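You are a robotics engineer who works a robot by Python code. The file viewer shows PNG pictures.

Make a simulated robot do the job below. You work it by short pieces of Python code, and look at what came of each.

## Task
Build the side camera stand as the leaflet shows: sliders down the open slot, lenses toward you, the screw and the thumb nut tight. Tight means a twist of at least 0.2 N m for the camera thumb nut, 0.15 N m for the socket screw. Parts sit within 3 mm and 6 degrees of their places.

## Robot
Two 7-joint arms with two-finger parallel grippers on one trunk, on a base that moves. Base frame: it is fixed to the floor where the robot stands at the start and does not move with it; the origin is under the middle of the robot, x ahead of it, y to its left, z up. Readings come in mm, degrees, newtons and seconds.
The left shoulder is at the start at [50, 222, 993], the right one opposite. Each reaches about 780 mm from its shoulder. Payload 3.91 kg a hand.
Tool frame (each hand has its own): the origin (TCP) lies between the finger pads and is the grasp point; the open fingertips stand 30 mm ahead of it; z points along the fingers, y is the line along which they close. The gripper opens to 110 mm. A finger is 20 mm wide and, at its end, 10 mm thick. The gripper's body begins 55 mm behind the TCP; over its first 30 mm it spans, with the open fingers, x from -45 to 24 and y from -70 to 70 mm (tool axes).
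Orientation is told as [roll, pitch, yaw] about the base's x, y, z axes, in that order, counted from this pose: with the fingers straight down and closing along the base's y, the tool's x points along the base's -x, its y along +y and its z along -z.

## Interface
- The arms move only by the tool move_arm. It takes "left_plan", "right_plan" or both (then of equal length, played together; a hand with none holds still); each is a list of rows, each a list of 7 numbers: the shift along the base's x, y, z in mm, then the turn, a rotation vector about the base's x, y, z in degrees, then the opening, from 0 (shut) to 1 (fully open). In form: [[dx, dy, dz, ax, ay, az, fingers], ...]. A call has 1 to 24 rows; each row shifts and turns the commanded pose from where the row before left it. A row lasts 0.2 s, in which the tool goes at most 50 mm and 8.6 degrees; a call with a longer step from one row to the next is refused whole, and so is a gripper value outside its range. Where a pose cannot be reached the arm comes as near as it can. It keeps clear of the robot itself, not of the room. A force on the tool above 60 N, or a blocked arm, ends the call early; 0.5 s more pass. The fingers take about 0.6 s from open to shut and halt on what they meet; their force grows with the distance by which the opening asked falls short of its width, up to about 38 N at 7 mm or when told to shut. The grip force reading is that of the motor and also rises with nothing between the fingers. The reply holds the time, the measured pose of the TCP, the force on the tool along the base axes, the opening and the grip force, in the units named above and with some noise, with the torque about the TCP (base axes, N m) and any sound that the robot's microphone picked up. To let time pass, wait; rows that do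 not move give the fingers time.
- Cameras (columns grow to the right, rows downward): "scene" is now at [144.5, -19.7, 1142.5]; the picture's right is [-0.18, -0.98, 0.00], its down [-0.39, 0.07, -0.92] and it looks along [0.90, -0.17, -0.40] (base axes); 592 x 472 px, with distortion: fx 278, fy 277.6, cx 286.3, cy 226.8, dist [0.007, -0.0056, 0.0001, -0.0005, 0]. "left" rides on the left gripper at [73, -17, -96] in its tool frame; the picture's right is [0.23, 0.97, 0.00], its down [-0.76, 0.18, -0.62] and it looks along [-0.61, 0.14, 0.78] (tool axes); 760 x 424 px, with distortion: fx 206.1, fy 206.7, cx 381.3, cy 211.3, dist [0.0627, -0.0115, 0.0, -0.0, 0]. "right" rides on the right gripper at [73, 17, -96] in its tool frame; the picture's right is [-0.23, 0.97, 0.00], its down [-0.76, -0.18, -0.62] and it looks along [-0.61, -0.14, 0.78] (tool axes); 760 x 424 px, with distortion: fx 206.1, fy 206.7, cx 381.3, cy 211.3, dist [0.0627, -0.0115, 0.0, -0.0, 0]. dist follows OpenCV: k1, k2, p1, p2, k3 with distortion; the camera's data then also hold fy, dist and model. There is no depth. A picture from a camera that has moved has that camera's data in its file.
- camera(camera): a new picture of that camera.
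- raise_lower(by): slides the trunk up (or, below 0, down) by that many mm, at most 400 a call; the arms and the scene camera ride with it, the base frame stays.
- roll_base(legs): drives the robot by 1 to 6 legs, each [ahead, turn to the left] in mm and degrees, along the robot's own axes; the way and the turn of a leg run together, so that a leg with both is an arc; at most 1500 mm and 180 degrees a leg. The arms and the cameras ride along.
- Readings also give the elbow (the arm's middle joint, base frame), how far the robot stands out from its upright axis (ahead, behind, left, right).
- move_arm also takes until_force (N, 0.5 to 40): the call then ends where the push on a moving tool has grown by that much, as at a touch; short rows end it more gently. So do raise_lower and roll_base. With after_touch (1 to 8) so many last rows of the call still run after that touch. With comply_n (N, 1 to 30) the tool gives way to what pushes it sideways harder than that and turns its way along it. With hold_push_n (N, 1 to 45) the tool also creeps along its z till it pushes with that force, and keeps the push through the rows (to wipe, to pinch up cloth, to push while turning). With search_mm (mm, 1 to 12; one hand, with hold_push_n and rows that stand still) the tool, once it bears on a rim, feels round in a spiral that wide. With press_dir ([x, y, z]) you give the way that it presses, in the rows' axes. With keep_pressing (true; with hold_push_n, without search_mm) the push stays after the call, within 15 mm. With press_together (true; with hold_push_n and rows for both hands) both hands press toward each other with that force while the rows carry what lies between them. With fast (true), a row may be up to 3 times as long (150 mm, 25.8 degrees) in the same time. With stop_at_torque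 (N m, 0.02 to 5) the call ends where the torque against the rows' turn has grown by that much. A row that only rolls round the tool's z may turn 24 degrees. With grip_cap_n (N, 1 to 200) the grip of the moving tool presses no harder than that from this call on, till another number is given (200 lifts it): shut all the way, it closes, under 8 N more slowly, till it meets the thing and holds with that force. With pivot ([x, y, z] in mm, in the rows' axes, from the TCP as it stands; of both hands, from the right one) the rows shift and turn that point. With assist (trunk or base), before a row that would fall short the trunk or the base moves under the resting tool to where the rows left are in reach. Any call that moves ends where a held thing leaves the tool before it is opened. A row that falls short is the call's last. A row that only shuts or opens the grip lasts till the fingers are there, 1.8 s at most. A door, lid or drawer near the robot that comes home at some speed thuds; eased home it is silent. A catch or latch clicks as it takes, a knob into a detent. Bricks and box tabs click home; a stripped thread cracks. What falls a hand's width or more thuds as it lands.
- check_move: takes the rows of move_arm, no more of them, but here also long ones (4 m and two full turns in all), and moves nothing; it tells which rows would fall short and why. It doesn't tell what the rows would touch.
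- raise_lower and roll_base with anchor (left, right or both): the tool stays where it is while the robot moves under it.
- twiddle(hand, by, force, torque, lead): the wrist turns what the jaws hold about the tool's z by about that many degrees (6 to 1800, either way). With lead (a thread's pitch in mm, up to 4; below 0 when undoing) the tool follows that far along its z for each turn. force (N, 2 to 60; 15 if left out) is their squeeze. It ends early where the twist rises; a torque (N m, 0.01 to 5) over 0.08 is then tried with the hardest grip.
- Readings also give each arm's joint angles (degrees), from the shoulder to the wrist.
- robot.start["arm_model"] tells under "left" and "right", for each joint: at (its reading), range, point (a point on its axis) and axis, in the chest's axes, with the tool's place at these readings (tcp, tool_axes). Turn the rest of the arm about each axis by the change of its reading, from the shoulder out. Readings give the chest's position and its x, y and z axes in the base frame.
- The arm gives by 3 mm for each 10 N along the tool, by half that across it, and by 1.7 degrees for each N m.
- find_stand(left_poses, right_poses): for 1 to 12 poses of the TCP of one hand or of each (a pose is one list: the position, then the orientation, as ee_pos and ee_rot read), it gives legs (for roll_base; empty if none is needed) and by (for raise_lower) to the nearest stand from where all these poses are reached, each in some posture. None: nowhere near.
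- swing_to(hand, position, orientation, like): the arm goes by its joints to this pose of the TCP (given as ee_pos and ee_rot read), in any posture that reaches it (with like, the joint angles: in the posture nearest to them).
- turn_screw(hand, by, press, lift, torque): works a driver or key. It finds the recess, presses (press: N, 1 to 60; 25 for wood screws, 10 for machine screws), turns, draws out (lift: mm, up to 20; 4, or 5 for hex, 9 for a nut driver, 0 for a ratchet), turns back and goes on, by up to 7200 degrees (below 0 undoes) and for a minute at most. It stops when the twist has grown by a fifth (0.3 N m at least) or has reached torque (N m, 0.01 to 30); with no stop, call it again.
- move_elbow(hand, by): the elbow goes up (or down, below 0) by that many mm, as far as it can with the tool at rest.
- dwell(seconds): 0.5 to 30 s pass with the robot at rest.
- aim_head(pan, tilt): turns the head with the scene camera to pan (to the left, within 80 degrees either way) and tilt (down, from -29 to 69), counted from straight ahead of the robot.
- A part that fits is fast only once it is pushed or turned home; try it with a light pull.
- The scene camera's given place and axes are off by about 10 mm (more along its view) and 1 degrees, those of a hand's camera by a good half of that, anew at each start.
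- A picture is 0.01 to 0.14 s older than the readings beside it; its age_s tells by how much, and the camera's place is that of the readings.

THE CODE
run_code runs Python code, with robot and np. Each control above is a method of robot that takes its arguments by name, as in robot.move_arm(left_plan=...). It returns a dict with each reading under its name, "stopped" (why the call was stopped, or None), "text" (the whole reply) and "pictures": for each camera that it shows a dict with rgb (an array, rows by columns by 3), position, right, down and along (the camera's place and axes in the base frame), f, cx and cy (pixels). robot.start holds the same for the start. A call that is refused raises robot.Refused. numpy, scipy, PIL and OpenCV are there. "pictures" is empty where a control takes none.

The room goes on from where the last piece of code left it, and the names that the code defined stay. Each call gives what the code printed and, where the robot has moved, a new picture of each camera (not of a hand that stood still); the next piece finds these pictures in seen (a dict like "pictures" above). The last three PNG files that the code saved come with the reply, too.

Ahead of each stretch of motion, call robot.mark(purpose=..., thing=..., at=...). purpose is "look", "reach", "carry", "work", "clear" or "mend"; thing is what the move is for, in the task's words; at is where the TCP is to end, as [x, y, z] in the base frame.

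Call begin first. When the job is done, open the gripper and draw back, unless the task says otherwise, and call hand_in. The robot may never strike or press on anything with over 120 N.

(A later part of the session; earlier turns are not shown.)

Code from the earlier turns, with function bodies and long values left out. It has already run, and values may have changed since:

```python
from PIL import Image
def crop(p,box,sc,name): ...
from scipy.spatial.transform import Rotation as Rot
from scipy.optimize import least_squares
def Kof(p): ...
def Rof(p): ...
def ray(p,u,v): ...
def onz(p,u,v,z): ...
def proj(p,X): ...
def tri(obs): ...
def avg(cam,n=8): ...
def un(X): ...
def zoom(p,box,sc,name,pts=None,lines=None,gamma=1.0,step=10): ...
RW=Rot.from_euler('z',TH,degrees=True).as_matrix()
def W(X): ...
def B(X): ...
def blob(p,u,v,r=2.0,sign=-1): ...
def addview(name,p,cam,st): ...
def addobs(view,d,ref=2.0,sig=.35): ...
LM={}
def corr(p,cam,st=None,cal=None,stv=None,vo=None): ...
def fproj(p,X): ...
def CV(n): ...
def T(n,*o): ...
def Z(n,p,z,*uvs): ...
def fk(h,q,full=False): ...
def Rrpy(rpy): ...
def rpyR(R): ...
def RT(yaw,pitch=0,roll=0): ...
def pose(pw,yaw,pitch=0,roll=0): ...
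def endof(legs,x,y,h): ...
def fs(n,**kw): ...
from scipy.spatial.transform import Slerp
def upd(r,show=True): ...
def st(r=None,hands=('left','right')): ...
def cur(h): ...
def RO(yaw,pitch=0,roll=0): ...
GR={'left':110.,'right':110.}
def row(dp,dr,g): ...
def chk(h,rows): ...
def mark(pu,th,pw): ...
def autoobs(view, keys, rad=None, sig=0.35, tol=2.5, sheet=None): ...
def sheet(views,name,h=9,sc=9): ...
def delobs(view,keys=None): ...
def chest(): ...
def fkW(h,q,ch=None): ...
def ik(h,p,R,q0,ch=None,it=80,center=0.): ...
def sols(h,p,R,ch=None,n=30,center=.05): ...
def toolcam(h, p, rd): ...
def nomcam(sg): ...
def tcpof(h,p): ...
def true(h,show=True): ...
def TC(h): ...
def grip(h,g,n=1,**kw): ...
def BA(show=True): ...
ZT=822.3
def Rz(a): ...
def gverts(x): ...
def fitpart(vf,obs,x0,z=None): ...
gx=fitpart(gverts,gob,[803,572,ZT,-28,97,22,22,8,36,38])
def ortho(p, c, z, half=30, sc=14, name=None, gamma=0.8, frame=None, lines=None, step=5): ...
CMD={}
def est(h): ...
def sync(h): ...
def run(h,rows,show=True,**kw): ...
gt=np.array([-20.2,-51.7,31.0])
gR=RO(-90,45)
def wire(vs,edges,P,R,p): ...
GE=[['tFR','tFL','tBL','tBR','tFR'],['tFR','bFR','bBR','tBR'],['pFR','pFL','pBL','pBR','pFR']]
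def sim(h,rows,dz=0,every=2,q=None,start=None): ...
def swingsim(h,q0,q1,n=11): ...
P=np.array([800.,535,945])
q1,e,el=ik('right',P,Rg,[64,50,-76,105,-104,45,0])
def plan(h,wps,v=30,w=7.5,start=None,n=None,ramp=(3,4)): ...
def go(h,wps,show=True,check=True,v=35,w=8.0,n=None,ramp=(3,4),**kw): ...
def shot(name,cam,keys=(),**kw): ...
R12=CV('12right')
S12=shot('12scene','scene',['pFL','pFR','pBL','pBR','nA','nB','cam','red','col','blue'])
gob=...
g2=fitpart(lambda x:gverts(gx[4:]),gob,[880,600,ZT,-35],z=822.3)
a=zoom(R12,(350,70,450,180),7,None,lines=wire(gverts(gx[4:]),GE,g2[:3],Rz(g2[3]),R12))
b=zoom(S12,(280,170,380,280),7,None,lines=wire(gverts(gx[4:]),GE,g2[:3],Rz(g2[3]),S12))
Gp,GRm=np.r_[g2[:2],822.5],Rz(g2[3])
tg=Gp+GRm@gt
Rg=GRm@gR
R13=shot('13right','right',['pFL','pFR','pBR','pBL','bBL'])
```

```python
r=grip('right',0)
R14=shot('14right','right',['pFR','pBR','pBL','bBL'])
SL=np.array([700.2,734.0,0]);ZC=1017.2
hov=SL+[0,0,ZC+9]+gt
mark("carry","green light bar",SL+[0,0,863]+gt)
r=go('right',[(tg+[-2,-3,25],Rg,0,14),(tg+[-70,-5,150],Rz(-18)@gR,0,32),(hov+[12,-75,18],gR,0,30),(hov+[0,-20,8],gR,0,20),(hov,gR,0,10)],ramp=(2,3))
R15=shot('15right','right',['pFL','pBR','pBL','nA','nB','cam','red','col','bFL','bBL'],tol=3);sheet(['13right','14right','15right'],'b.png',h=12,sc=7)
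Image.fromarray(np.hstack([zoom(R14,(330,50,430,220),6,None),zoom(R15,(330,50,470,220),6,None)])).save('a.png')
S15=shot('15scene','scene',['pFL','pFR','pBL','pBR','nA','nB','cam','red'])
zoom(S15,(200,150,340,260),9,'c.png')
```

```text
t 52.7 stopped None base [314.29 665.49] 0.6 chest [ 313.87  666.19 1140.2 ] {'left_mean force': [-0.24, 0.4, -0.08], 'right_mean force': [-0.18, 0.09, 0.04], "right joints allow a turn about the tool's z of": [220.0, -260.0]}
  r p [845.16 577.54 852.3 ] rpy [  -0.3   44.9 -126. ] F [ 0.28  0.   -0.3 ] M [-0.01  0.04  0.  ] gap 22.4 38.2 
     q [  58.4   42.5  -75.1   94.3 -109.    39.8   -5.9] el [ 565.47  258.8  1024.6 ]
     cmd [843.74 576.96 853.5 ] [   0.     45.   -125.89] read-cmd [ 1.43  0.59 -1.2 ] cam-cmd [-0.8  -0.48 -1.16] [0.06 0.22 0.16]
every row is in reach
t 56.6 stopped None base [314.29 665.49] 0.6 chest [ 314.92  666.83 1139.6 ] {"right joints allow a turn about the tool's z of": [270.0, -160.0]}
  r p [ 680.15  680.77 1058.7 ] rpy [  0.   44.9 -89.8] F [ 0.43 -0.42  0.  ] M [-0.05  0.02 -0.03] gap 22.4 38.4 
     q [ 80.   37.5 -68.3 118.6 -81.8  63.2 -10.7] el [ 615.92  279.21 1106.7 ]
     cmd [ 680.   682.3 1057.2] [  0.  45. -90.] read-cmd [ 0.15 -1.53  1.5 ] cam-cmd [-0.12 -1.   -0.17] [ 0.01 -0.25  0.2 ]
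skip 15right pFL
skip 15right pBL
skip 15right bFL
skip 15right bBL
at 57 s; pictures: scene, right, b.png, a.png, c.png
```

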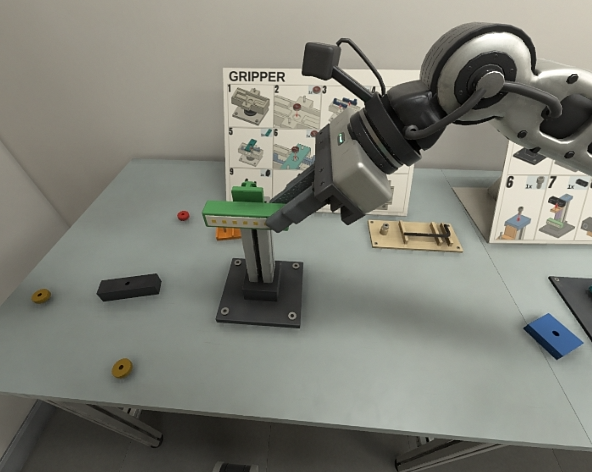

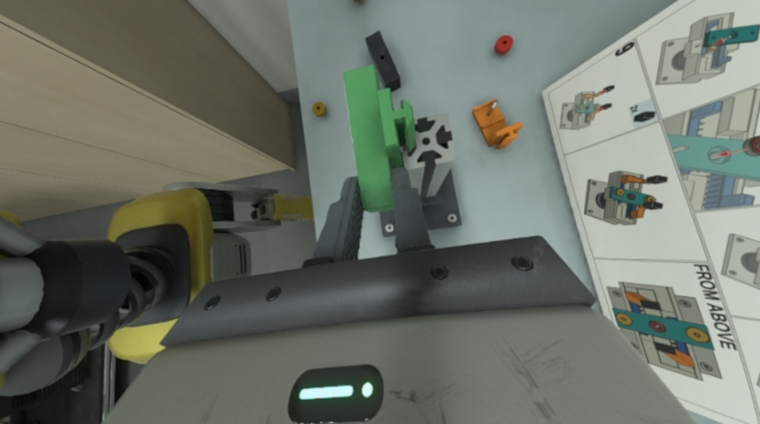

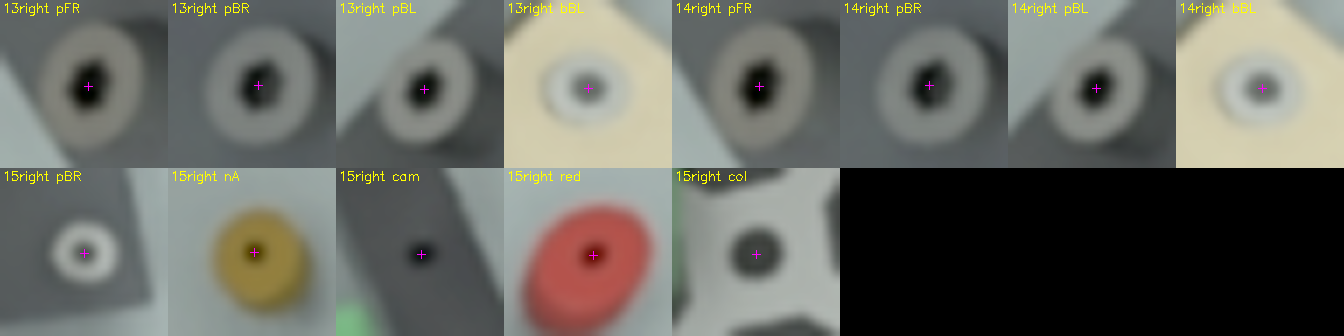

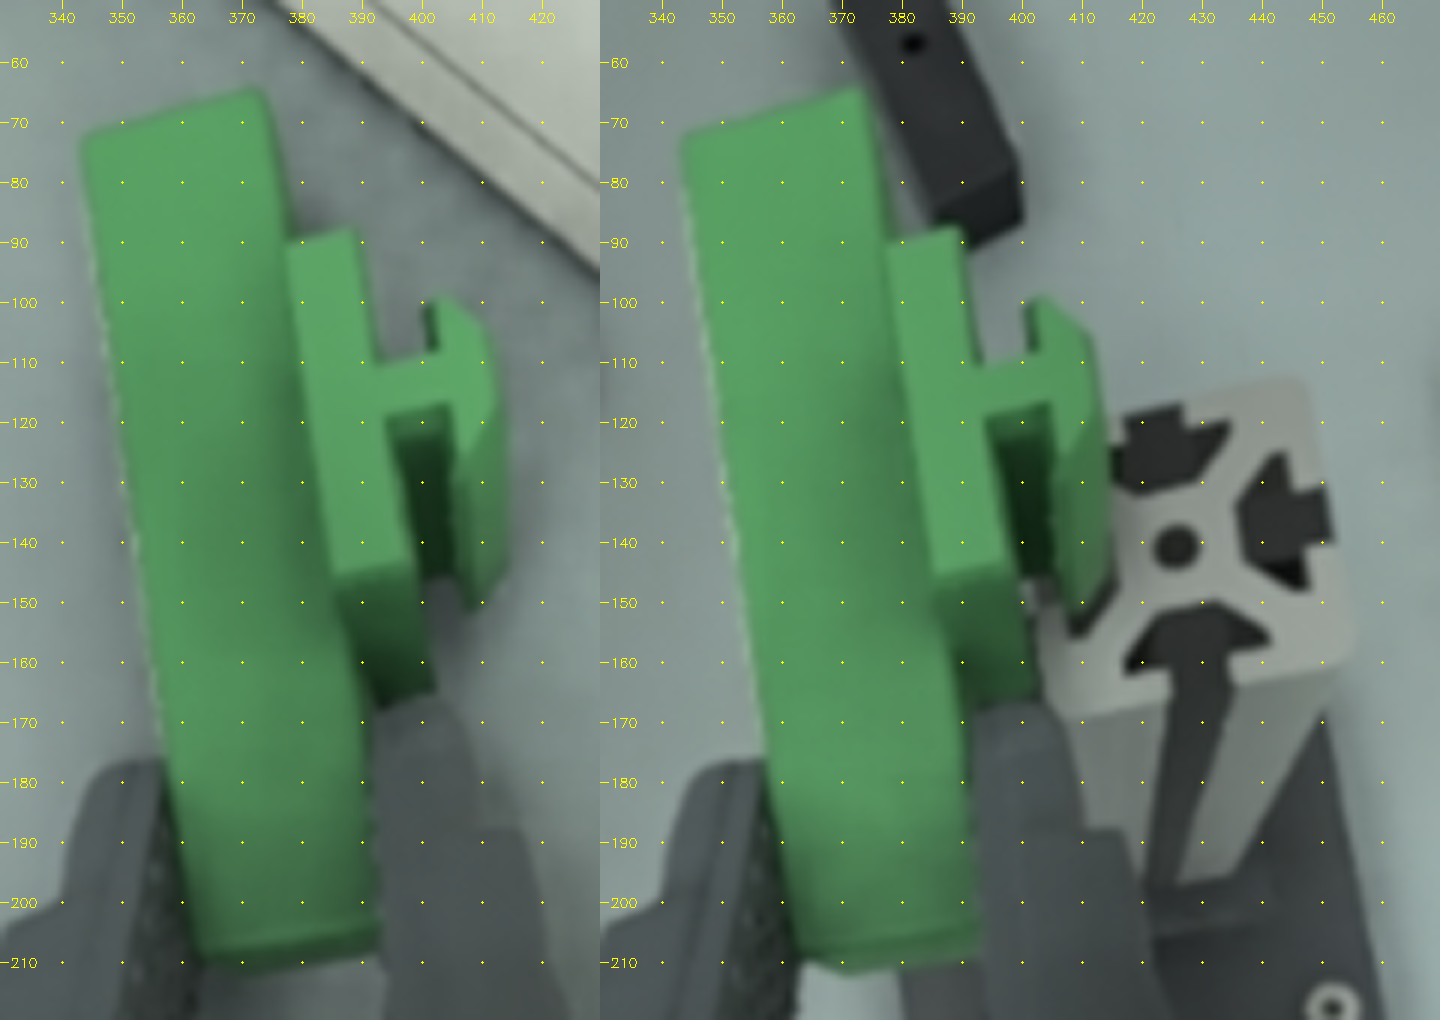

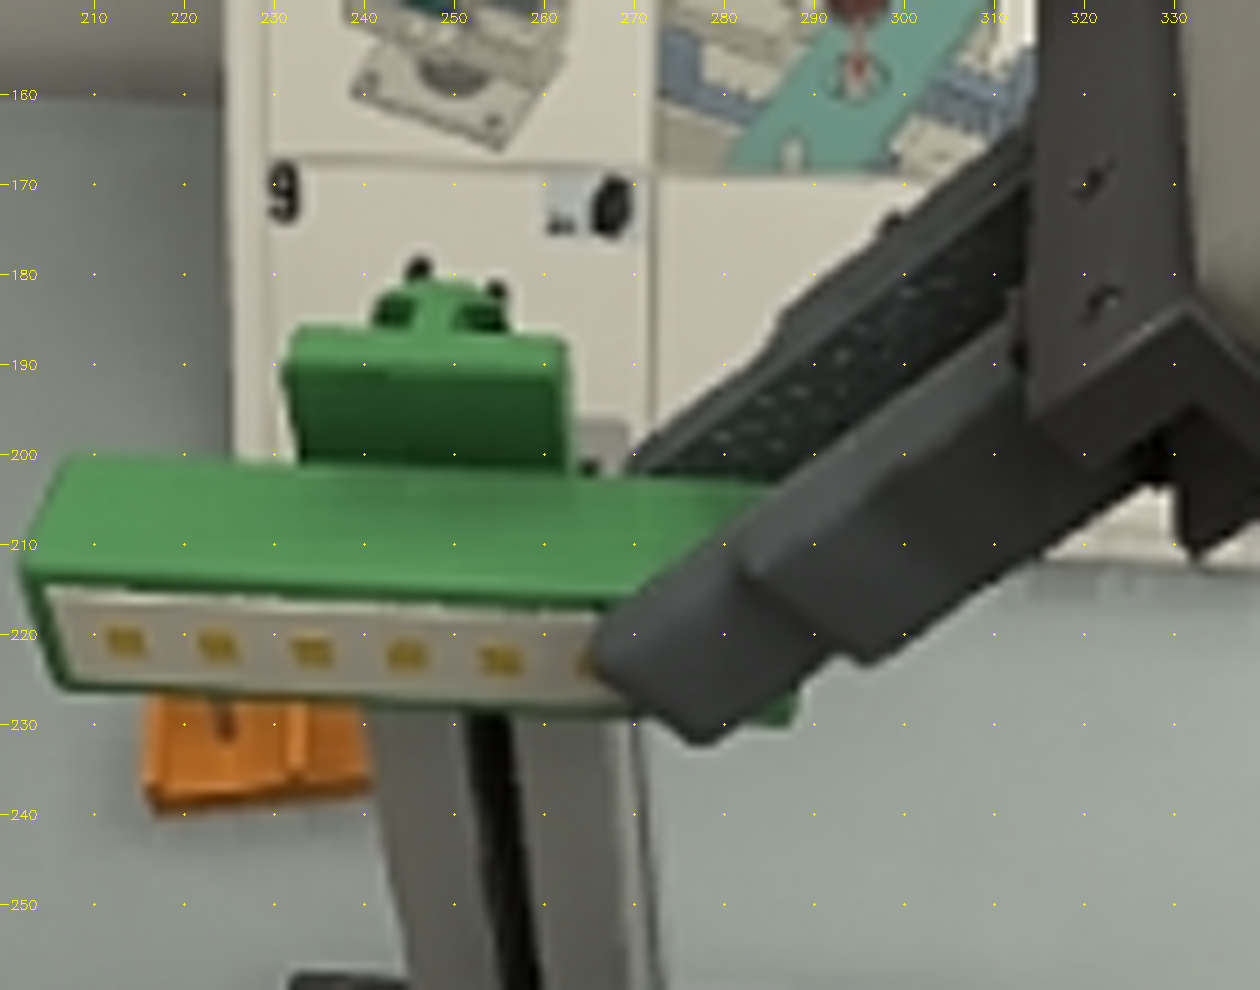

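```python
autoobs('15right',['pFR']);delobs('14right');delobs('11scene')
BA(['13right','15right','15scene']);R15=CV('15right');S15=CV('15scene')
def fit6(vf,obs,x0,tilt=.3):
    def res(x):
        vs=vf(x[6:]);r=[x[3:5]/tilt*.3]
        for p,d in obs:
            X=np.array([vs[k] for k in d])@Rot.from_euler('xyz',x[3:6],degrees=True).as_matrix().T+x[:3]
            r.append((fproj(p,B(X))-np.array(list(d.values()))).ravel())
        return np.concatenate(r)
    so=least_squares(res,x0);print(so.x,'rms',np.sqrt((so.fun**2).mean()));return so.x
gob=[(R15,dict(tFL=(342.7,72),tBL=(373.4,63.7),tFR=(362.5,208.8),tBR=(392.5,203.7),pFL=(377.2,90),pBL=(389.7,87),pFR=(385.4,145.5),pBR=(398,142.7))),
 (S15,dict(tFL=(201.5,212.2),tBL=(206.7,200),bFL=(205.7,226.2),bFR=(287.8,230.5),pFL=(230.9,190),pBL=(232.2,185.6),pFR=(262.4,191.4),pBR=(262.6,187)))]
g3=fit6(gverts,gob,[700,734,1026,0,0,0,98,22,22,8,35,38])
COL=np.array([720.7,734.0,1017.2])
slot=[[COL[:2]+a for a in [(-20,20),(-20,4),(-15.6,4),(-15.6,10),(-14,10),(-8,4.5),(-8,-4.5),(-14,-10),(-15.6,-10),(-15.6,-4),(-20,-4),(-20,-20),(20,-20),(20,20),(-20,20)]]]
Image.fromarray(np.hstack([ortho(R15,COL+[-5,0,0],COL[2],25,14,lines=slot),ortho(R15,COL+[-5,0,0],g3[2]+g3[-1],25,14,lines=slot)])).save('a.png')
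Image.fromarray(np.hstack([ortho(R15,COL+[-5,0,0],g3[2],25,14,lines=slot),ortho(S15,COL+[-5,0,0],g3[2]+g3[-1],25,14,lines=slot)])).save('b.png')
```

```text
13right rms 0.04 [0.36 0.15 0.19] [ 0.06 -0.05 -0.01] []
15right rms 0.07 [-0.14 -0.22  0.14] [-0.04 -0.01  0.04] []
15scene rms 0.04 [-0.01 -0.05 -0.  ] [-0.01  0.01  0.01] []
scene [ 9.39  2.93 -8.72 -0.81 -0.55  0.41] +- [0.65 1.   1.06 0.08 0.07 0.06]
left [ 6.82  5.39  1.83  0.03  0.24 -0.65] +- [0.51 0.89 1.12 0.08 0.06 0.07]
right [ 3.68  0.51 -4.15  0.18 -0.12 -0.53] +- [0.48 0.52 1.27 0.06 0.05 0.07]
pFR [659.63 678.17 835.88] +- [0.41 0.35 1.2 ]
pFL [659.64 790.01 835.88] +- [0.42 0.36 1.2 ]
pBR [761.6  678.17 835.88] +- [0.45 0.37 1.2 ]
pBL [761.6  790.01 835.86] +- [0.44 0.4  1.2 ]
col [ 720.71  733.94 1017.01] +- [0.42 0.38 1.22]
red [890.39 944.57 833.8 ] +- [0.49 0.5  1.26]
cam [693.58 971.48 845.52] +- [0.48 0.43 1.22]
nA [561.78 919.28 833.64] +- [0.45 0.4  1.22]
nB [ 666.43 1123.76  833.63] +- [0.57 0.55 1.23]
bFR [838.62 352.22 826.46] +- [0.64 0.62 1.28]
bFL [838.57 516.25 826.46] +- [0.58 0.48 1.29]
bBL [902.45 516.24 826.46] +- [0.62 0.52 1.29]
bBR [902.65 352.11 826.46] +- [0.76 0.7  1.29]
blue [661.87 269.93 834.67] +- [0.64 0.67 1.3 ]
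be1 [640.94 173.88 841.65] +- [0.75 0.82 1.38]
be2 [640.93 103.81 841.65] +- [0.75 0.92 1.38]
qFL [608.58 201.25 826.81] +- [0.72 0.74 1.35]
qBL [772.8  200.96 826.82] +- [0.75 0.88 1.35]
screw [871.48 495.22 848.63] +- [0.84 0.88 1.55]
puFL [1010.12 1053.79  888.41] +- [0.83 0.81 1.65]
puFR [1031.7  1051.13  888.34] +- [1.35 1.11 2.61]
puBL [1007.02 1030.29  886.88] +- [0.9  1.21 2.81]
[ 699.04  733.45 1023.73   -0.33    0.87   -0.48   99.37   22.22   22.62    8.29   35.3    39.42] rms 0.6055007614604394
at 57 s; pictures: a.png, b.png
```

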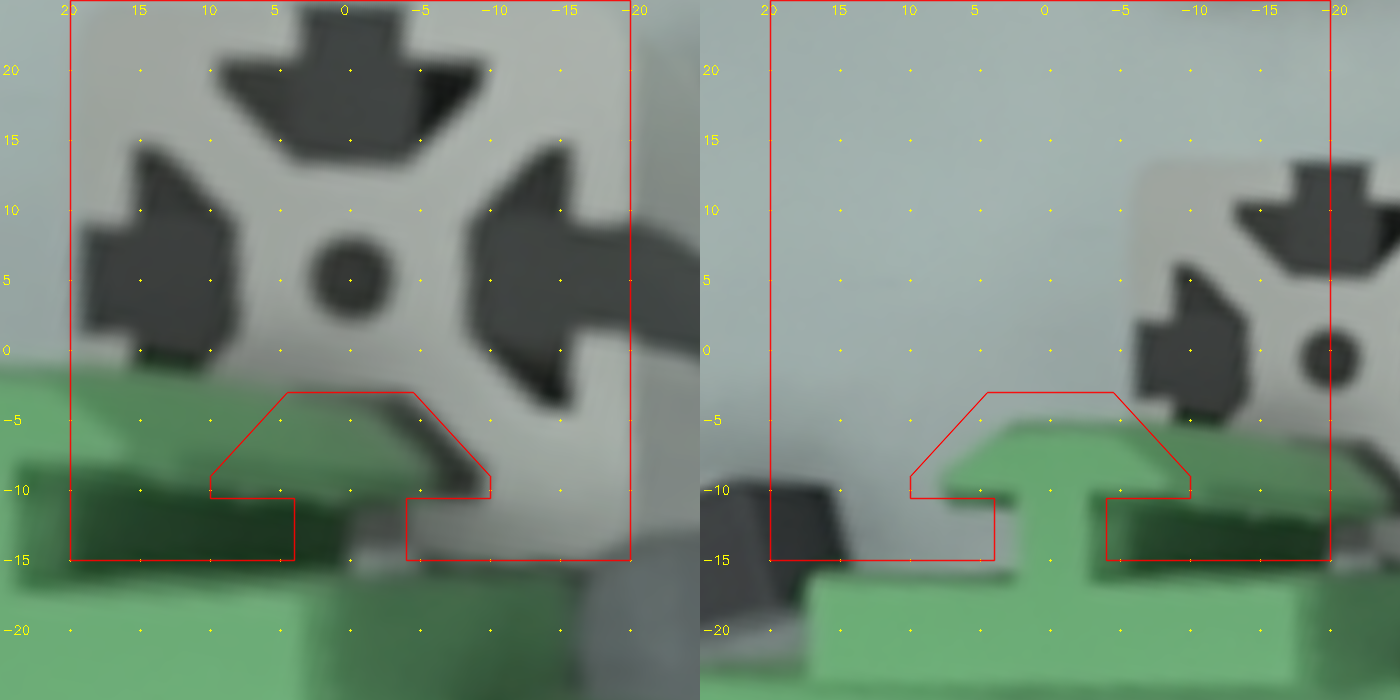

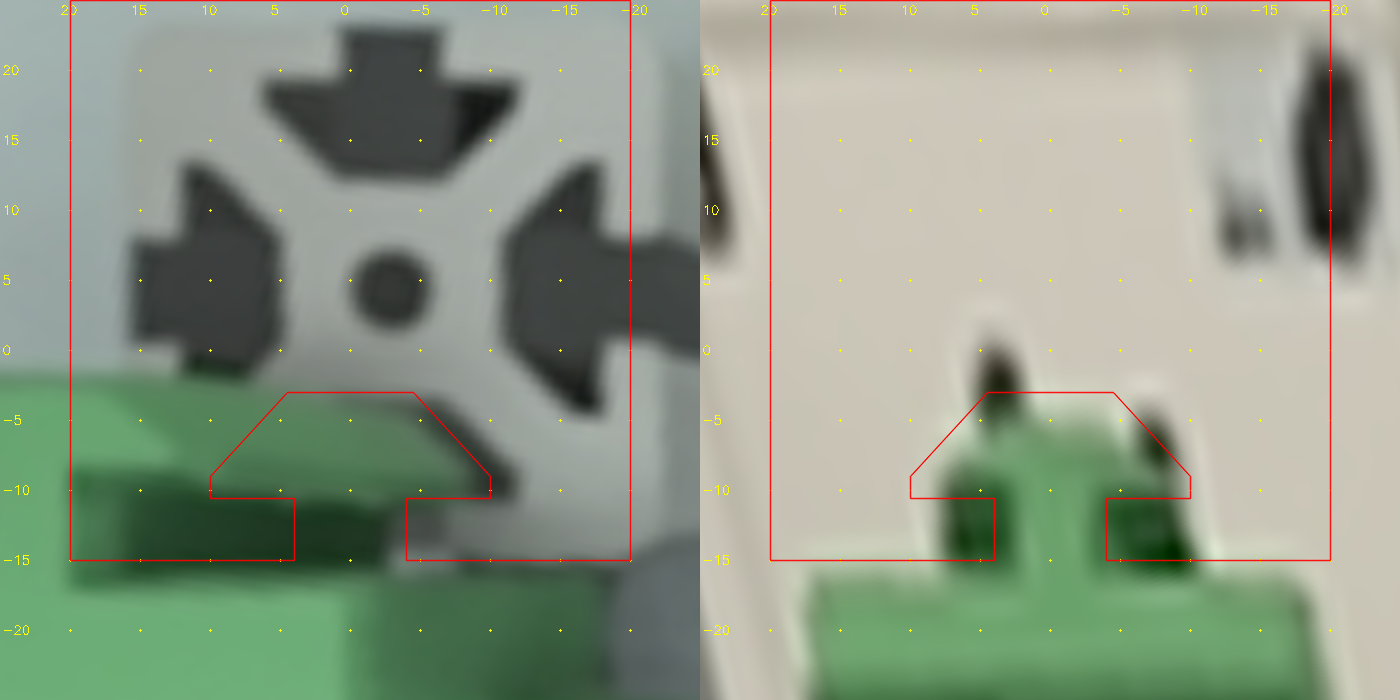

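```python
mark("work","green light bar down the open slot",SL+[0,0,863]+gt)
rows=[row([.4,.4,-2],[0,0,0],0)]+[row([0,0,-2.5],[0,0,0],0)]*9
r=run('right',rows,until_force=3.5)
R16=shot('16right','right',['pFR','pBR','nA','cam','red','col'],tol=3)
zoom(R16,(330,50,480,220),6,'a.png')
```

```text
t 58.9 stopped None base [314.29 665.49] 0.6 chest [ 314.85  666.9  1139.6 ] {"right joints allow a turn about the tool's z of": [180.0, -160.0]}
  r p [ 680.14  682.89 1033.3 ] rpy [  0.   44.9 -89.7] F [-0.22  0.64 -1.1 ] M [-0.03  0.01  0.04] gap 22.4 38.3 
     q [ 77.1  38.  -70.  118.9 -84.7  61.1 -12. ] el [ 607.45  276.91 1092.2 ]
     cmd [ 680.4  682.7 1032.7] [  0.  45. -90.] read-cmd [-0.26  0.19  0.6 ] cam-cmd [ 0.61 -1.18 -0.58] [-0.02 -0.25  0.25]
at 59 s; pictures: scene, right, a.png
```

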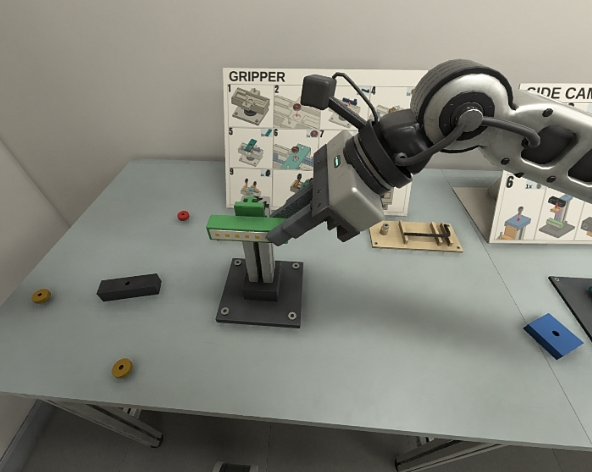

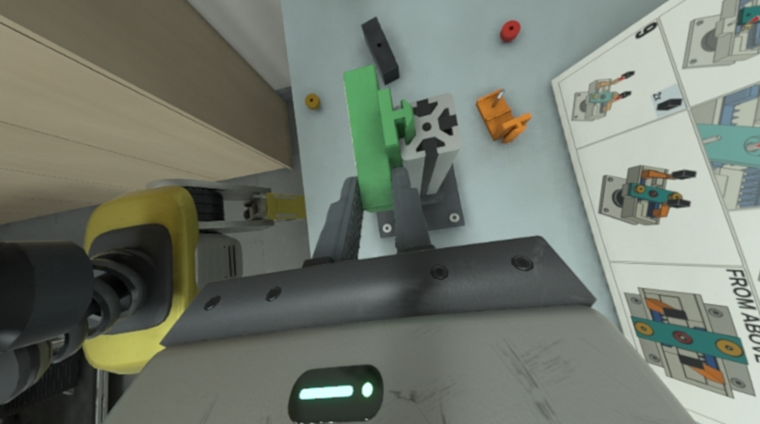

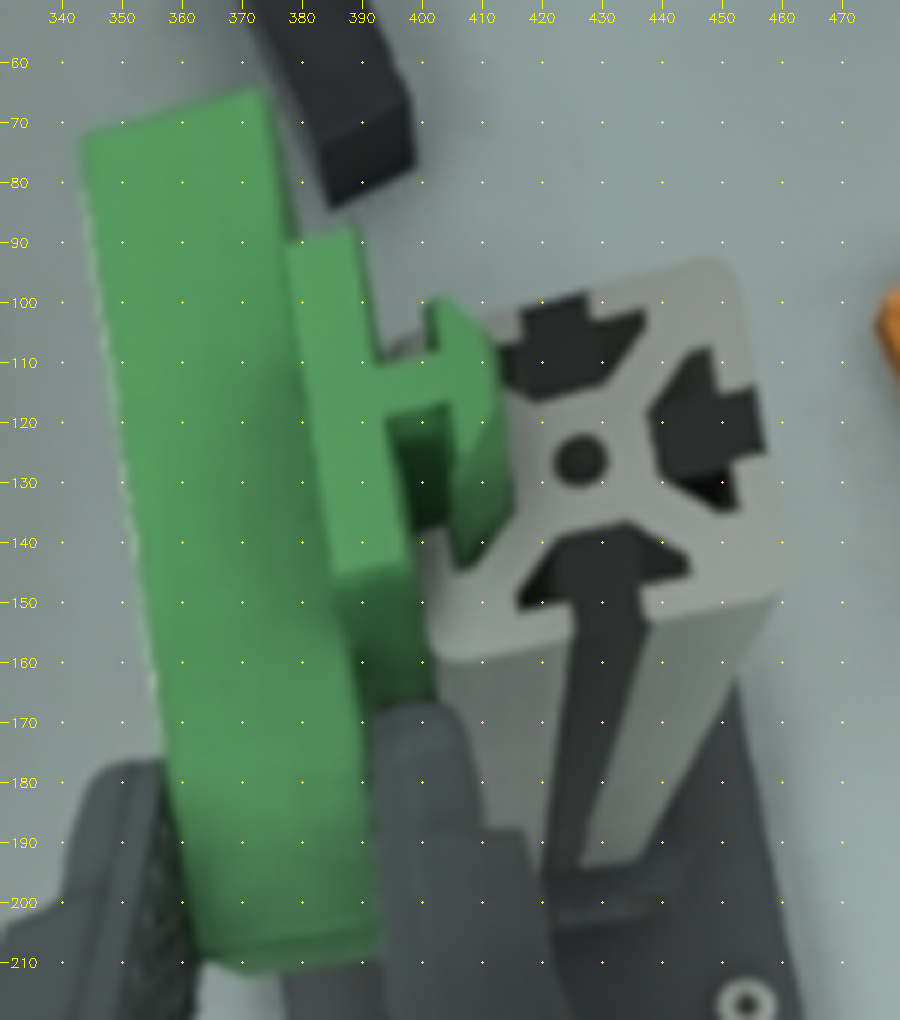

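```python
rows=[row([0,0,-10],[0,0,0],0)]*13+[row([0,0,-3],[0,0,0],0)]+[row([0,0,-1.5],[0,0,0],0)]*7
c=chk('right',rows);q=sim('right',rows,every=6)
r=run('right',rows,until_force=5)
R17=shot('17right','right',['pFR','pBR'],tol=3);S17=shot('17scene','scene')
zoom(R17,(300,20,500,220),5,'a.png');zoom(S17,(200,190,340,330),7,'b.png')
```

```text
every row is in reach
0 [ 680.  683. 1023.] [ 76.  38. -71. 119. -86.  60. -12.] el [ 608.  278. 1087.] err 0.0 dq 1.2 sv 0.41
6 [680. 683. 963.] [ 69.  39. -75. 119. -92.  55. -16.] el [ 598.  274. 1058.] err 0.0 dq 1.1 sv 0.37
12 [680. 683. 903.] [ 63.  39. -79. 116. -98.  50. -20.] el [ 587.  275. 1031.] err 0.0 dq 1.1 sv 0.33
18 [680. 683. 892.] [ 62.  39. -80. 115. -99.  49. -21.] el [ 585.  276. 1027.] err 0.0 dq 0.2 sv 0.33
20 [680. 683. 889.] [ 61.  39. -80. 115. -99.  48. -21.] el [ 585.  276. 1025.] err 0.0 dq 0.2 sv 0.32
t 65.6 stopped stopped in row 18 (right hand): the force on the tool changed by as much as was asked; the commanded pose now lies on the row's line, as far along as the tool got base [314.29 665.49] 0.6 chest [ 314.78  666.83 1139.1 ] {"right joints allow a turn about the tool's z of": [220.0, -150.0], 'stopped in row 18 (right hand)': "the force on the tool changed by as much as was asked; the commanded pose now lies on the row's line, as far along as the tool got"}
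  r p [680.7  682.33 898.7 ] rpy [  0.3  45.  -89.7] F [-0.2  -1.63  0.4 ] M [-0.01 -0.01 -0.01] gap 22.4 37.9 
     q [ 62.4  38.9 -80.1 115.1 -98.1  48.8 -20.8] el [ 586.8   276.51 1031.7 ]
     cmd [680.4 682.7 889.2] [  0.  45. -90.] read-cmd [ 0.3  -0.37  9.5 ] cam-cmd [ 0.15 -0.88  9.35] [ 0.11 -0.29  0.18]
at 66 s; pictures: scene, right, a.png, b.png
```

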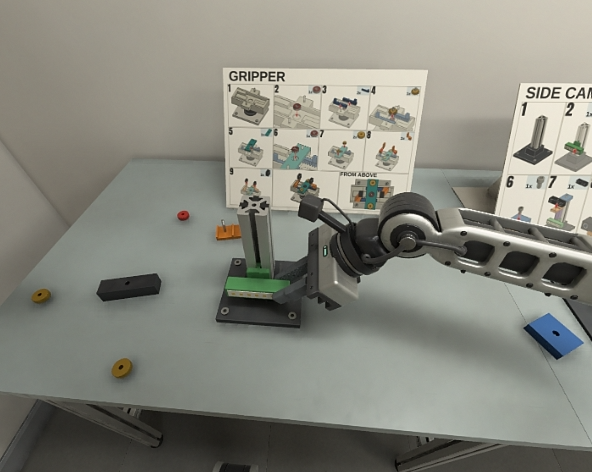

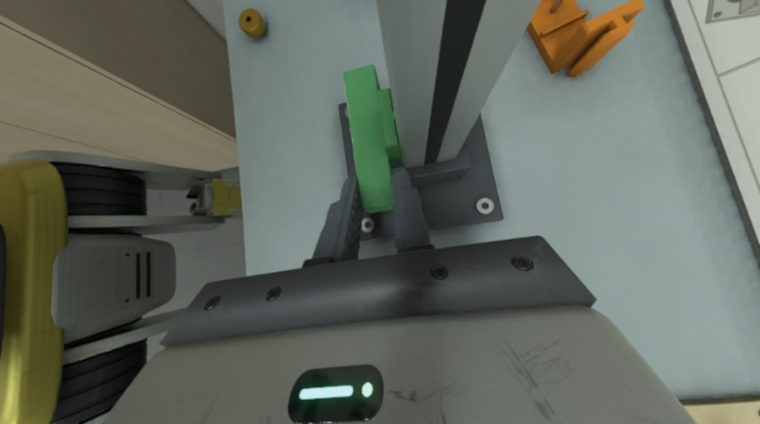

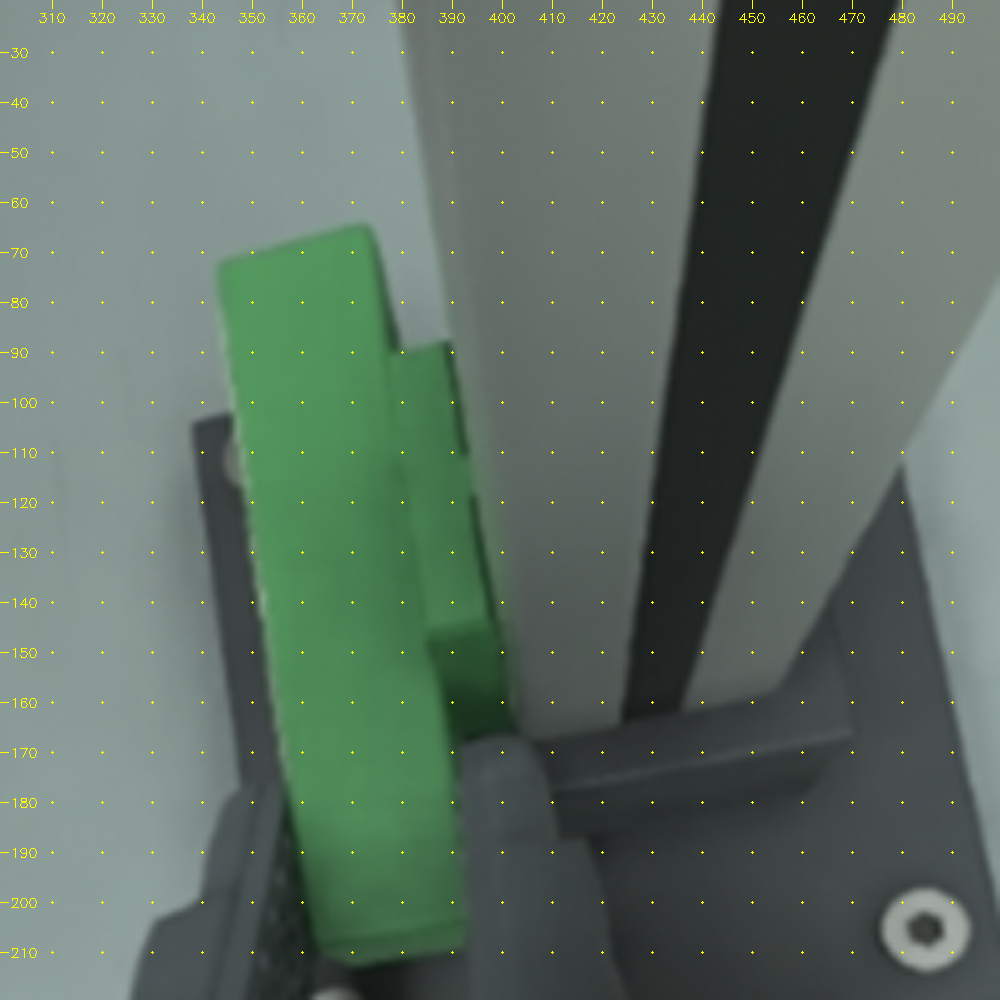

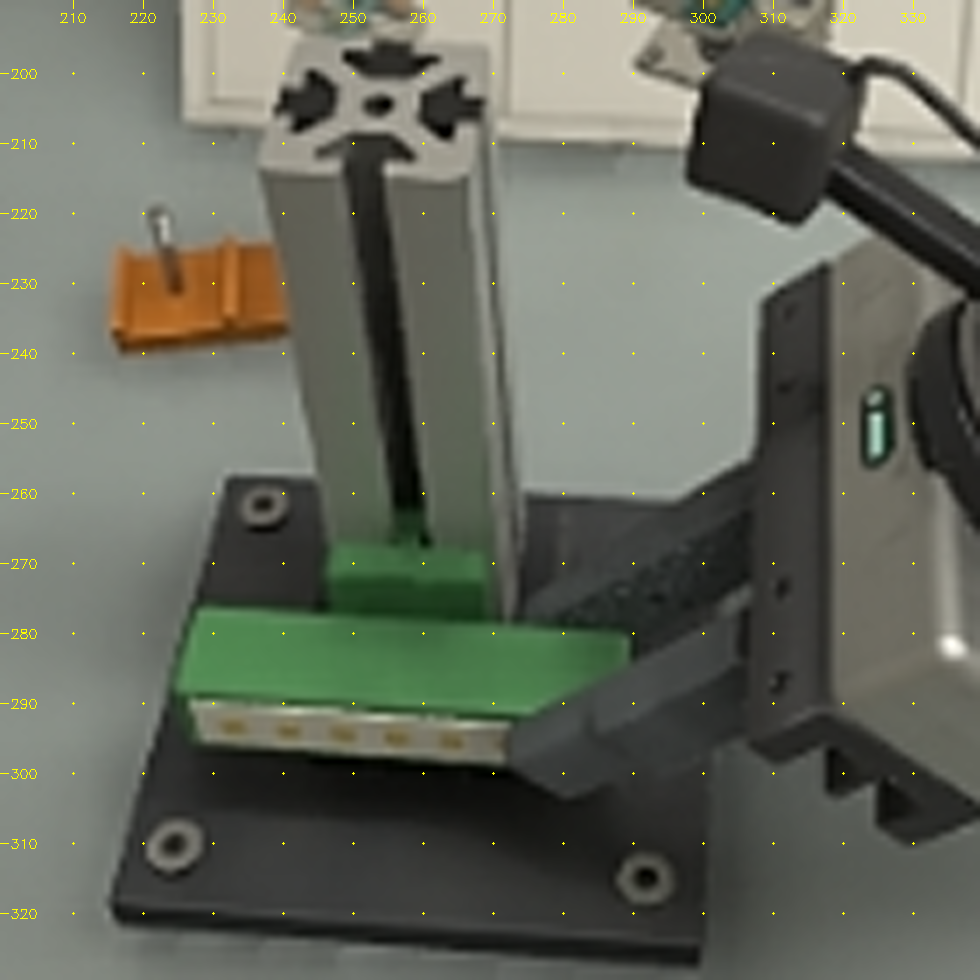

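```python
S3,L3,S10,R10,R12,R11=[CV(n) for n in('3scene','3left','10scene','10right','12right','11right')]
T('collar FL',(S3,222,223.3),(L3,355,118.3));T('collar FR',(S3,258.5,223),(L3,322,109))
T('green pFR',(S17,268.8,273.3),(R17,385.4,145.7));T('green tBL',(S17,227.5,276),(R17,373.6,64));T('green tFL',(S17,224.3,288.3),(R17,342.7,72))
zoom(S10,(230,265,295,315),14,'a.png',gamma=.6)
zoom(R11,(185,20,285,125),9,'b.png',gamma=.6)
bl=W(LM['blue'])
Image.fromarray(np.hstack([ortho(CV(n),bl,bl[2],40,6.3,step=10) for n in ('10scene','6right','0left')])).save('c.png')
```

```text
collar FL [684.96 762.36 862.97] [0.25 0.25]
collar FR [685.02 705.16 862.46] [1.09 1.09]
green pFR [692.27 717.12 902.64] [0.88 0.88]
green tBL [692.22 784.21 887.68] [0.03 0.03]
green tFL [669.42 784.09 887.82] [0.41 0.41]
at 66 s; pictures: a.png, b.png, c.png
```

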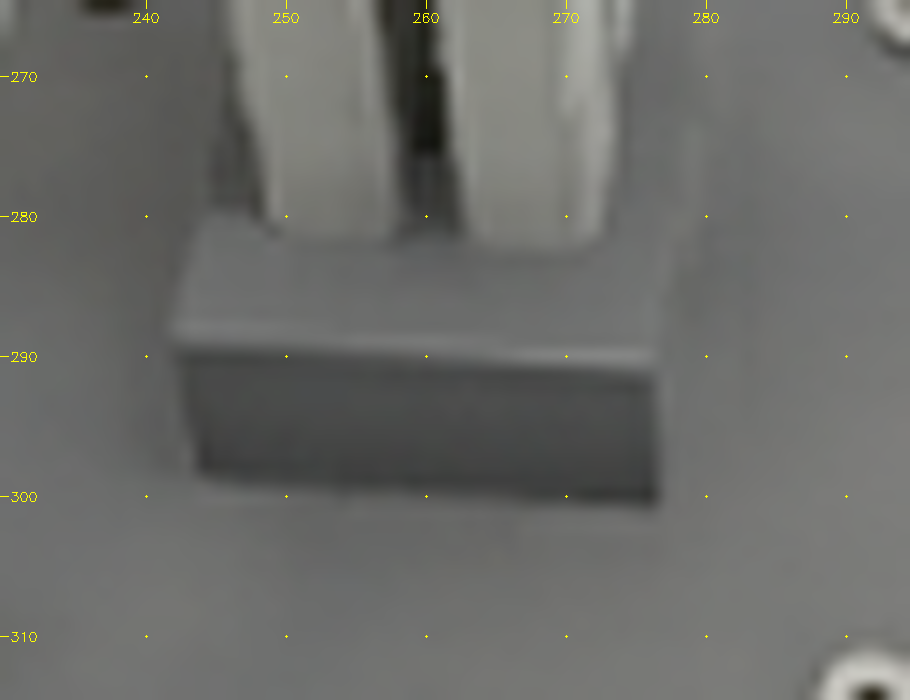

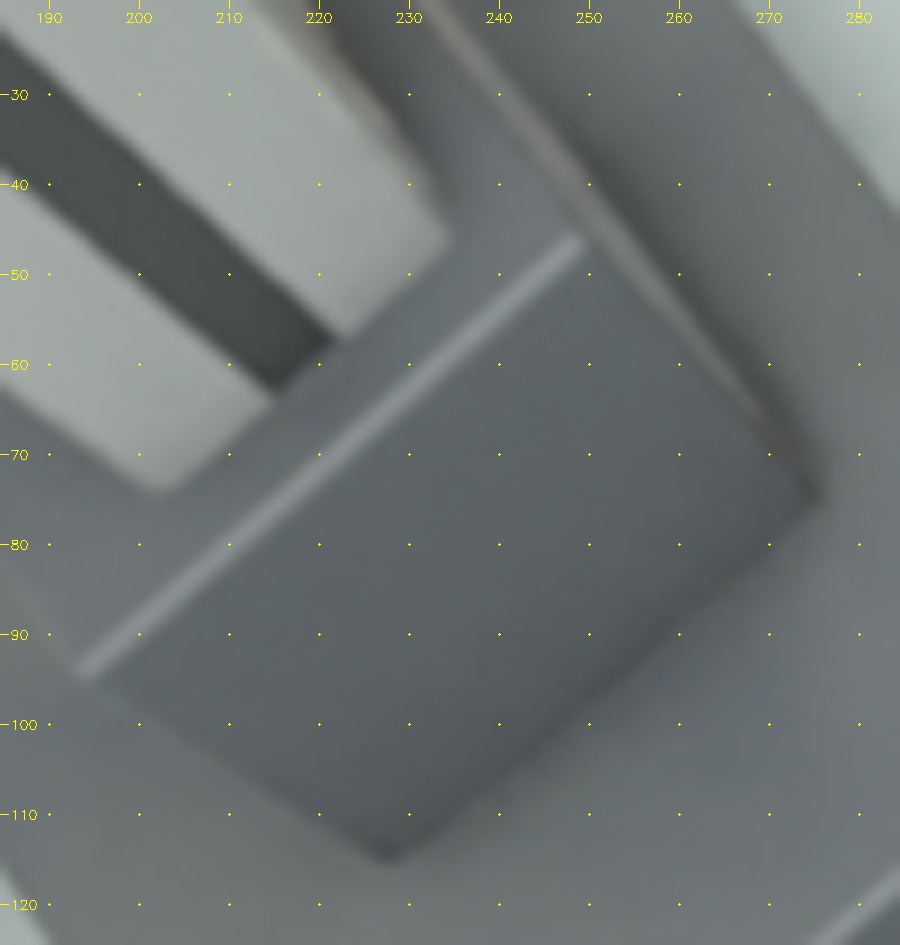

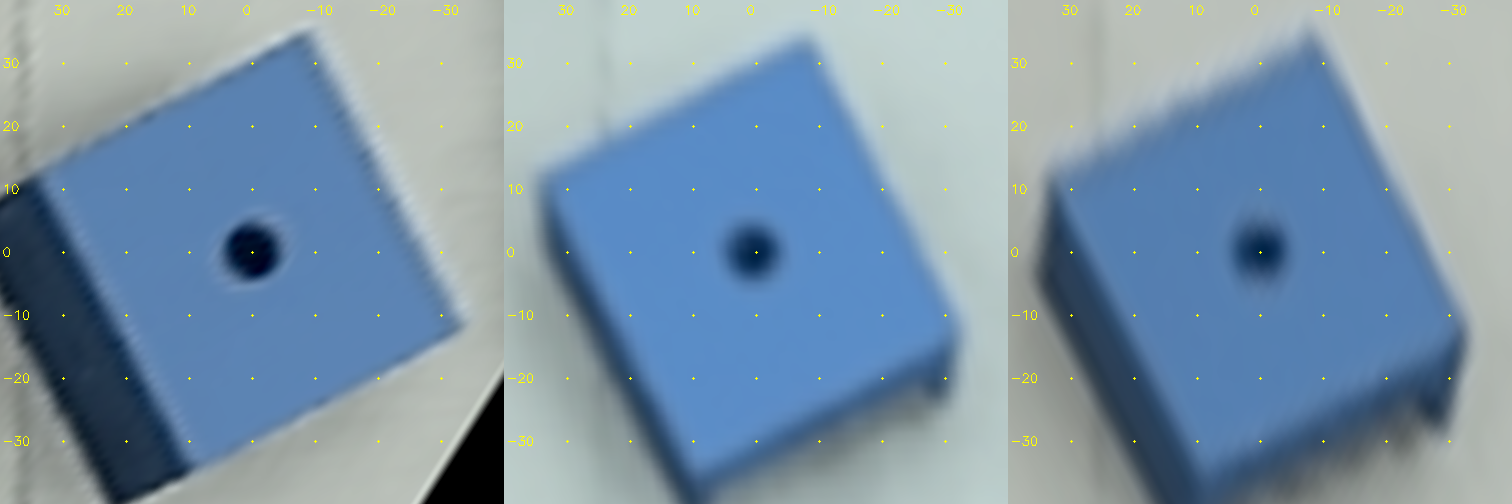

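```python
p_,R_=CMD['right'];CMD['right']=(np.array([680.4,682.7,898.6]),R_)
q=TC('left');zt=7.8
a=np.array([onz(q,*uv,zt) for uv in [(349.8,203.6),(381.8,209.7),(391.8,178.2),(355.6,170.6),(369.8,174.3),(378.7,176),(371.4,165.7),(380.8,167.7)]]);print(a)
print(np.array([onz(q,*uv,74) for uv in [(373,119.5),(384,122.3),(362.8,131.6)]]),np.array([onz(q,*uv,30) for uv in [(392.2,165.6),(357.3,157.3)]]))
print(CMD['left'],est('left')[0])
hov=np.array([687.7,734.3,1099])
rows=plan('left',[(hov+[0,30,15],RO(180)),(hov,None),(hov-[0,0,125],None),(hov,None),([840,810,1080],RO(103)),([845,805,860],None),([840,810,1080],None),([680,734,1070],RO(180)),([680,734,1000],None)])
c=chk('left',rows);qq=sim('left',rows)
rows=plan('right',[([680,600,970],gR),([662,270,920],RO(-153)),([662,270,855],None),([662,270,900],None),([720,600,1080],RO(-175)),([720,734,1060],RO(180)),([720,734,1040],None)])
c=chk('right',rows);qq=sim('right',rows,every=3)
```

```text
[[-11.38 -10.15   7.8 ]
 [-11.18  10.8    7.8 ]
 [ 12.73  10.81   7.8 ]
 [ 12.39 -10.38   7.8 ]
 [ 12.09  -2.11   7.8 ]
 [ 12.27   3.09   7.8 ]
 [ 17.51  -2.34   7.8 ]
 [ 17.62   3.02   7.8 ]]
[[ 23.34  -5.06  74.  ]
 [ 23.45   3.79  74.  ]
 [ 12.45 -11.12  74.  ]] [[ 10.1   12.65  30.  ]
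 [ 10.16 -11.12  30.  ]]
(array([ 636.41, 1016.43, 1144.06]), array([[ 1.  ,  0.01, -0.  ],
       [ 0.01, -1.  ,  0.  ],
       [-0.  , -0.  , -1.  ]])) [ 636.33 1016.37 1144.01]
left hand would fall short: row 4, 5, 6, 7, 8, 9, 10, 11, 12, 13, 14, 15, 16, 17, 18, 19, 20 (row 4: joint 2 at its end (1 is at the shoulder); short by 45.0 mm and 0.0 degrees; another posture of the arm reaches the last pose; with assist the robot looks for a place from which the rows are in reach)
0 [ 638. 1007. 1143.] [ -1. 124.  20. 113. -52.  92.  30.] el [ 381. 1134. 1309.] err 0.0 dq 1.4 sv 0.51
2 [ 648.  959. 1137.] [ -7. 130.  26. 115. -47.  86.  35.] el [ 403. 1111. 1335.] err 0.0 dq 3.9 sv 0.55
4 [ 660.  901. 1130.] [-14. 139.  32. 115. -43.  79.  41.] el [ 434. 1076. 1361.] err 0.0 dq 4.5 sv 0.56
6 [ 671.  844. 1123.] [-22. 147.  41. 113. -40.  75.  47.] el [ 470. 1042. 1372.] err 0.0 dq 5.1 sv 0.56
8 [ 683.  787. 1116.] [-42. 147.  65. 108. -51.  83.  64.] el [ 541. 1038. 1326.] err 0.8 dq 14.0 sv 0.57
10 [ 688.  740. 1093.] [-65. 147.  88. 106. -66.  94.  77.] el [ 597. 1037. 1250.] err 28.7 dq 8.3 sv 0.59
12 [ 688.  734. 1037.] [-66. 147.  81. 110. -70.  85.  79.] el [ 600. 1037. 1242.] err 33.8 dq 5.1 sv 0.56
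14 [688. 734. 991.] [-66. 147.  73. 112. -73.  77.  80.] el [ 601. 1038. 1240.] err 41.4 dq 2.9 sv 0.52
16 [ 688.  734. 1029.] [-66. 147.  80. 110. -70.  84.  79.] el [ 600. 1038. 1242.] err 34.5 dq 4.8 sv 0.56
18 [ 690.  735. 1083.] [-66. 147.  88. 106. -67.  93.  78.] el [ 599. 1037. 1245.] err 34.2 dq 4.3 sv 0.59
20 [ 712.  746. 1096.] [-66. 147.  89. 101. -67.  96.  61.] el [ 599. 1037. 1245.] err 32.9 dq 10.3 sv 0.57
22 [ 741.  761. 1092.] [-66. 147.  86.  96. -68.  95.  40.] el [ 600. 1037. 1244.] err 31.8 dq 10.6 sv 0.55
24 [ 770.  775. 1089.] [-66. 147.  84.  89. -69.  95.  19.] el [ 600. 1037. 1243.] err 35.5 dq 10.6 sv 0.52
26 [ 799.  790. 1085.] [-66. 147.  81.  83. -70.  95.  -2.] el [ 600. 1037. 1242.] err 44.4 dq 10.6 sv 0.49
28 [ 828.  804. 1080.] [-66. 147.  78.  76. -70.  94. -23.] el [ 600. 1038. 1241.] err 58.6 dq 10.5 sv 0.45
30 [ 841.  809. 1045.] [-66. 147.  72.  75. -69.  88. -32.] el [ 601. 1038. 1239.] err 65.8 dq 4.2 sv 0.43
32 [842. 808. 985.] [-66. 147.  64.  77. -67.  78. -32.] el [ 602. 1039. 1236.] err 76.6 dq 5.0 sv 0.42
34 [843. 807. 926.] [-66. 147.  56.  78. -66.  68. -31.] el [ 602. 1040. 1234.] err 102.0 dq 4.8 sv 0.4
36 [845. 805. 878.] [-66. 147.  50.  78. -66.  60. -31.] el [ 602. 1041. 1232.] err 132.1 dq 2.8 sv 0.38
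38 [844. 806. 912.] [-66. 147.  54.  78. -66.  65. -31.] el [ 602. 1040. 1234.] err 110.4 dq 4.0 sv 0.39
40 [842. 808. 971.] [-66. 147.  62.  78. -67.  75. -32.] el [ 602. 1039. 1236.] err 81.6 dq 4.9 sv 0.41
42 [ 841.  809. 1030.] [-66. 147.  70.  75. -68.  85. -32.] el [ 601. 1038. 1239.] err 67.0 dq 5.1 sv 0.43
44 [ 833.  806. 1074.] [-66. 147.  77.  75. -70.  93. -28.] el [ 601. 1038. 1241.] err 61.1 dq 3.4 sv 0.44
46 [ 805.  793. 1078.] [-66. 147.  80.  82. -70.  93.  -7.] el [ 600. 1038. 1242.] err 45.0 dq 10.8 sv 0.48
48 [ 774.  779. 1076.] [-66. 147.  81.  90. -70.  93.  14.] el [ 600. 1037. 1242.] err 33.1 dq 10.7 sv 0.51
50 [ 743.  764. 1074.] [-66. 147.  83.  97. -69.  92.  36.] el [ 600. 1037. 1243.] err 27.2 dq 10.7 sv 0.54
52 [ 713.  750. 1072.] [-66. 147.  85. 103. -68.  92.  57.] el [ 600. 1037. 1243.] err 26.6 dq 10.7 sv 0.57
54 [ 685.  737. 1064.] [-66. 147.  85. 109. -68.  90.  78.] el [ 600. 1037. 1244.] err 29.8 dq 10.1 sv 0.58
56 [ 680.  734. 1024.] [-66. 147.  79. 112. -71.  83.  80.] el [ 600. 1038. 1242.] err 32.7 dq 3.7 sv 0.56
58 [ 680.  734. 1000.] [-66. 147.  75. 113. -73.  79.  81.] el [ 601. 1038. 1240.] err 36.8 dq 1.3 sv 0.54
every row is in reach
0 [680. 675. 905.] [ 63.  41. -79. 117. -97.  50. -21.] el [ 584.  269. 1034.] err 0.0 dq 1.5 sv 0.33
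3 [680. 614. 955.] [ 67.  53. -73. 122. -84.  54. -28.] el [ 552.  222. 1067.] err 0.0 dq 5.1 sv 0.38
6 [676. 531. 960.] [ 69.  66. -72. 127. -82.  61. -20.] el [ 500.  181. 1096.] err 0.0 dq 4.5 sv 0.41
9 [671. 443. 946.] [ 71.  78. -73. 128. -84.  69. -11.] el [ 450.  159. 1117.] err 0.0 dq 3.3 sv 0.46
12 [667. 354. 933.] [ 71.  85. -75. 124. -88.  77.  -4.] el [ 415.  151. 1129.] err 0.0 dq 3.0 sv 0.51
15 [662. 276. 910.] [ 70.  87. -77. 117. -94.  84.   3.] el [ 405.  149. 1131.] err 0.0 dq 2.7 sv 0.55
18 [663. 273. 882.] [ 67.  86. -79. 115. -97.  79.   3.] el [ 407.  150. 1127.] err 0.0 dq 2.1 sv 0.52
21 [673. 334. 935.] [ 73.  79. -74. 120. -93.  91.  19.] el [ 444.  158. 1122.] err 0.0 dq 6.8 sv 0.58
24 [687. 411. 977.] [ 79.  65. -71. 121. -90. 100.  39.] el [ 513.  186. 1118.] err 0.0 dq 6.5 sv 0.61
27 [ 700.  489. 1019.] [ 86.  48. -70. 116. -85. 106.  56.] el [ 582.  238. 1129.] err 0.0 dq 5.6 sv 0.65
30 [ 714.  567. 1062.] [ 92.  32. -71. 106. -82. 109.  69.] el [ 631.  308. 1155.] err 0.0 dq 5.4 sv 0.63
33 [ 720.  650. 1072.] [ 95.  16. -73.  95. -83. 108.  78.] el [ 657.  384. 1170.] err 0.0 dq 5.1 sv 0.58
36 [ 720.  727. 1058.] [ 95.   3. -76.  83. -86. 105.  82.] el [ 663.  454. 1172.] err 0.0 dq 3.4 sv 0.51
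38 [ 720.  734. 1040.] [ 94.   2. -77.  83. -88. 103.  83.] el [ 664.  459. 1163.] err 0.0 dq 0.7 sv 0.51
at 66 s; pictures: scene
```

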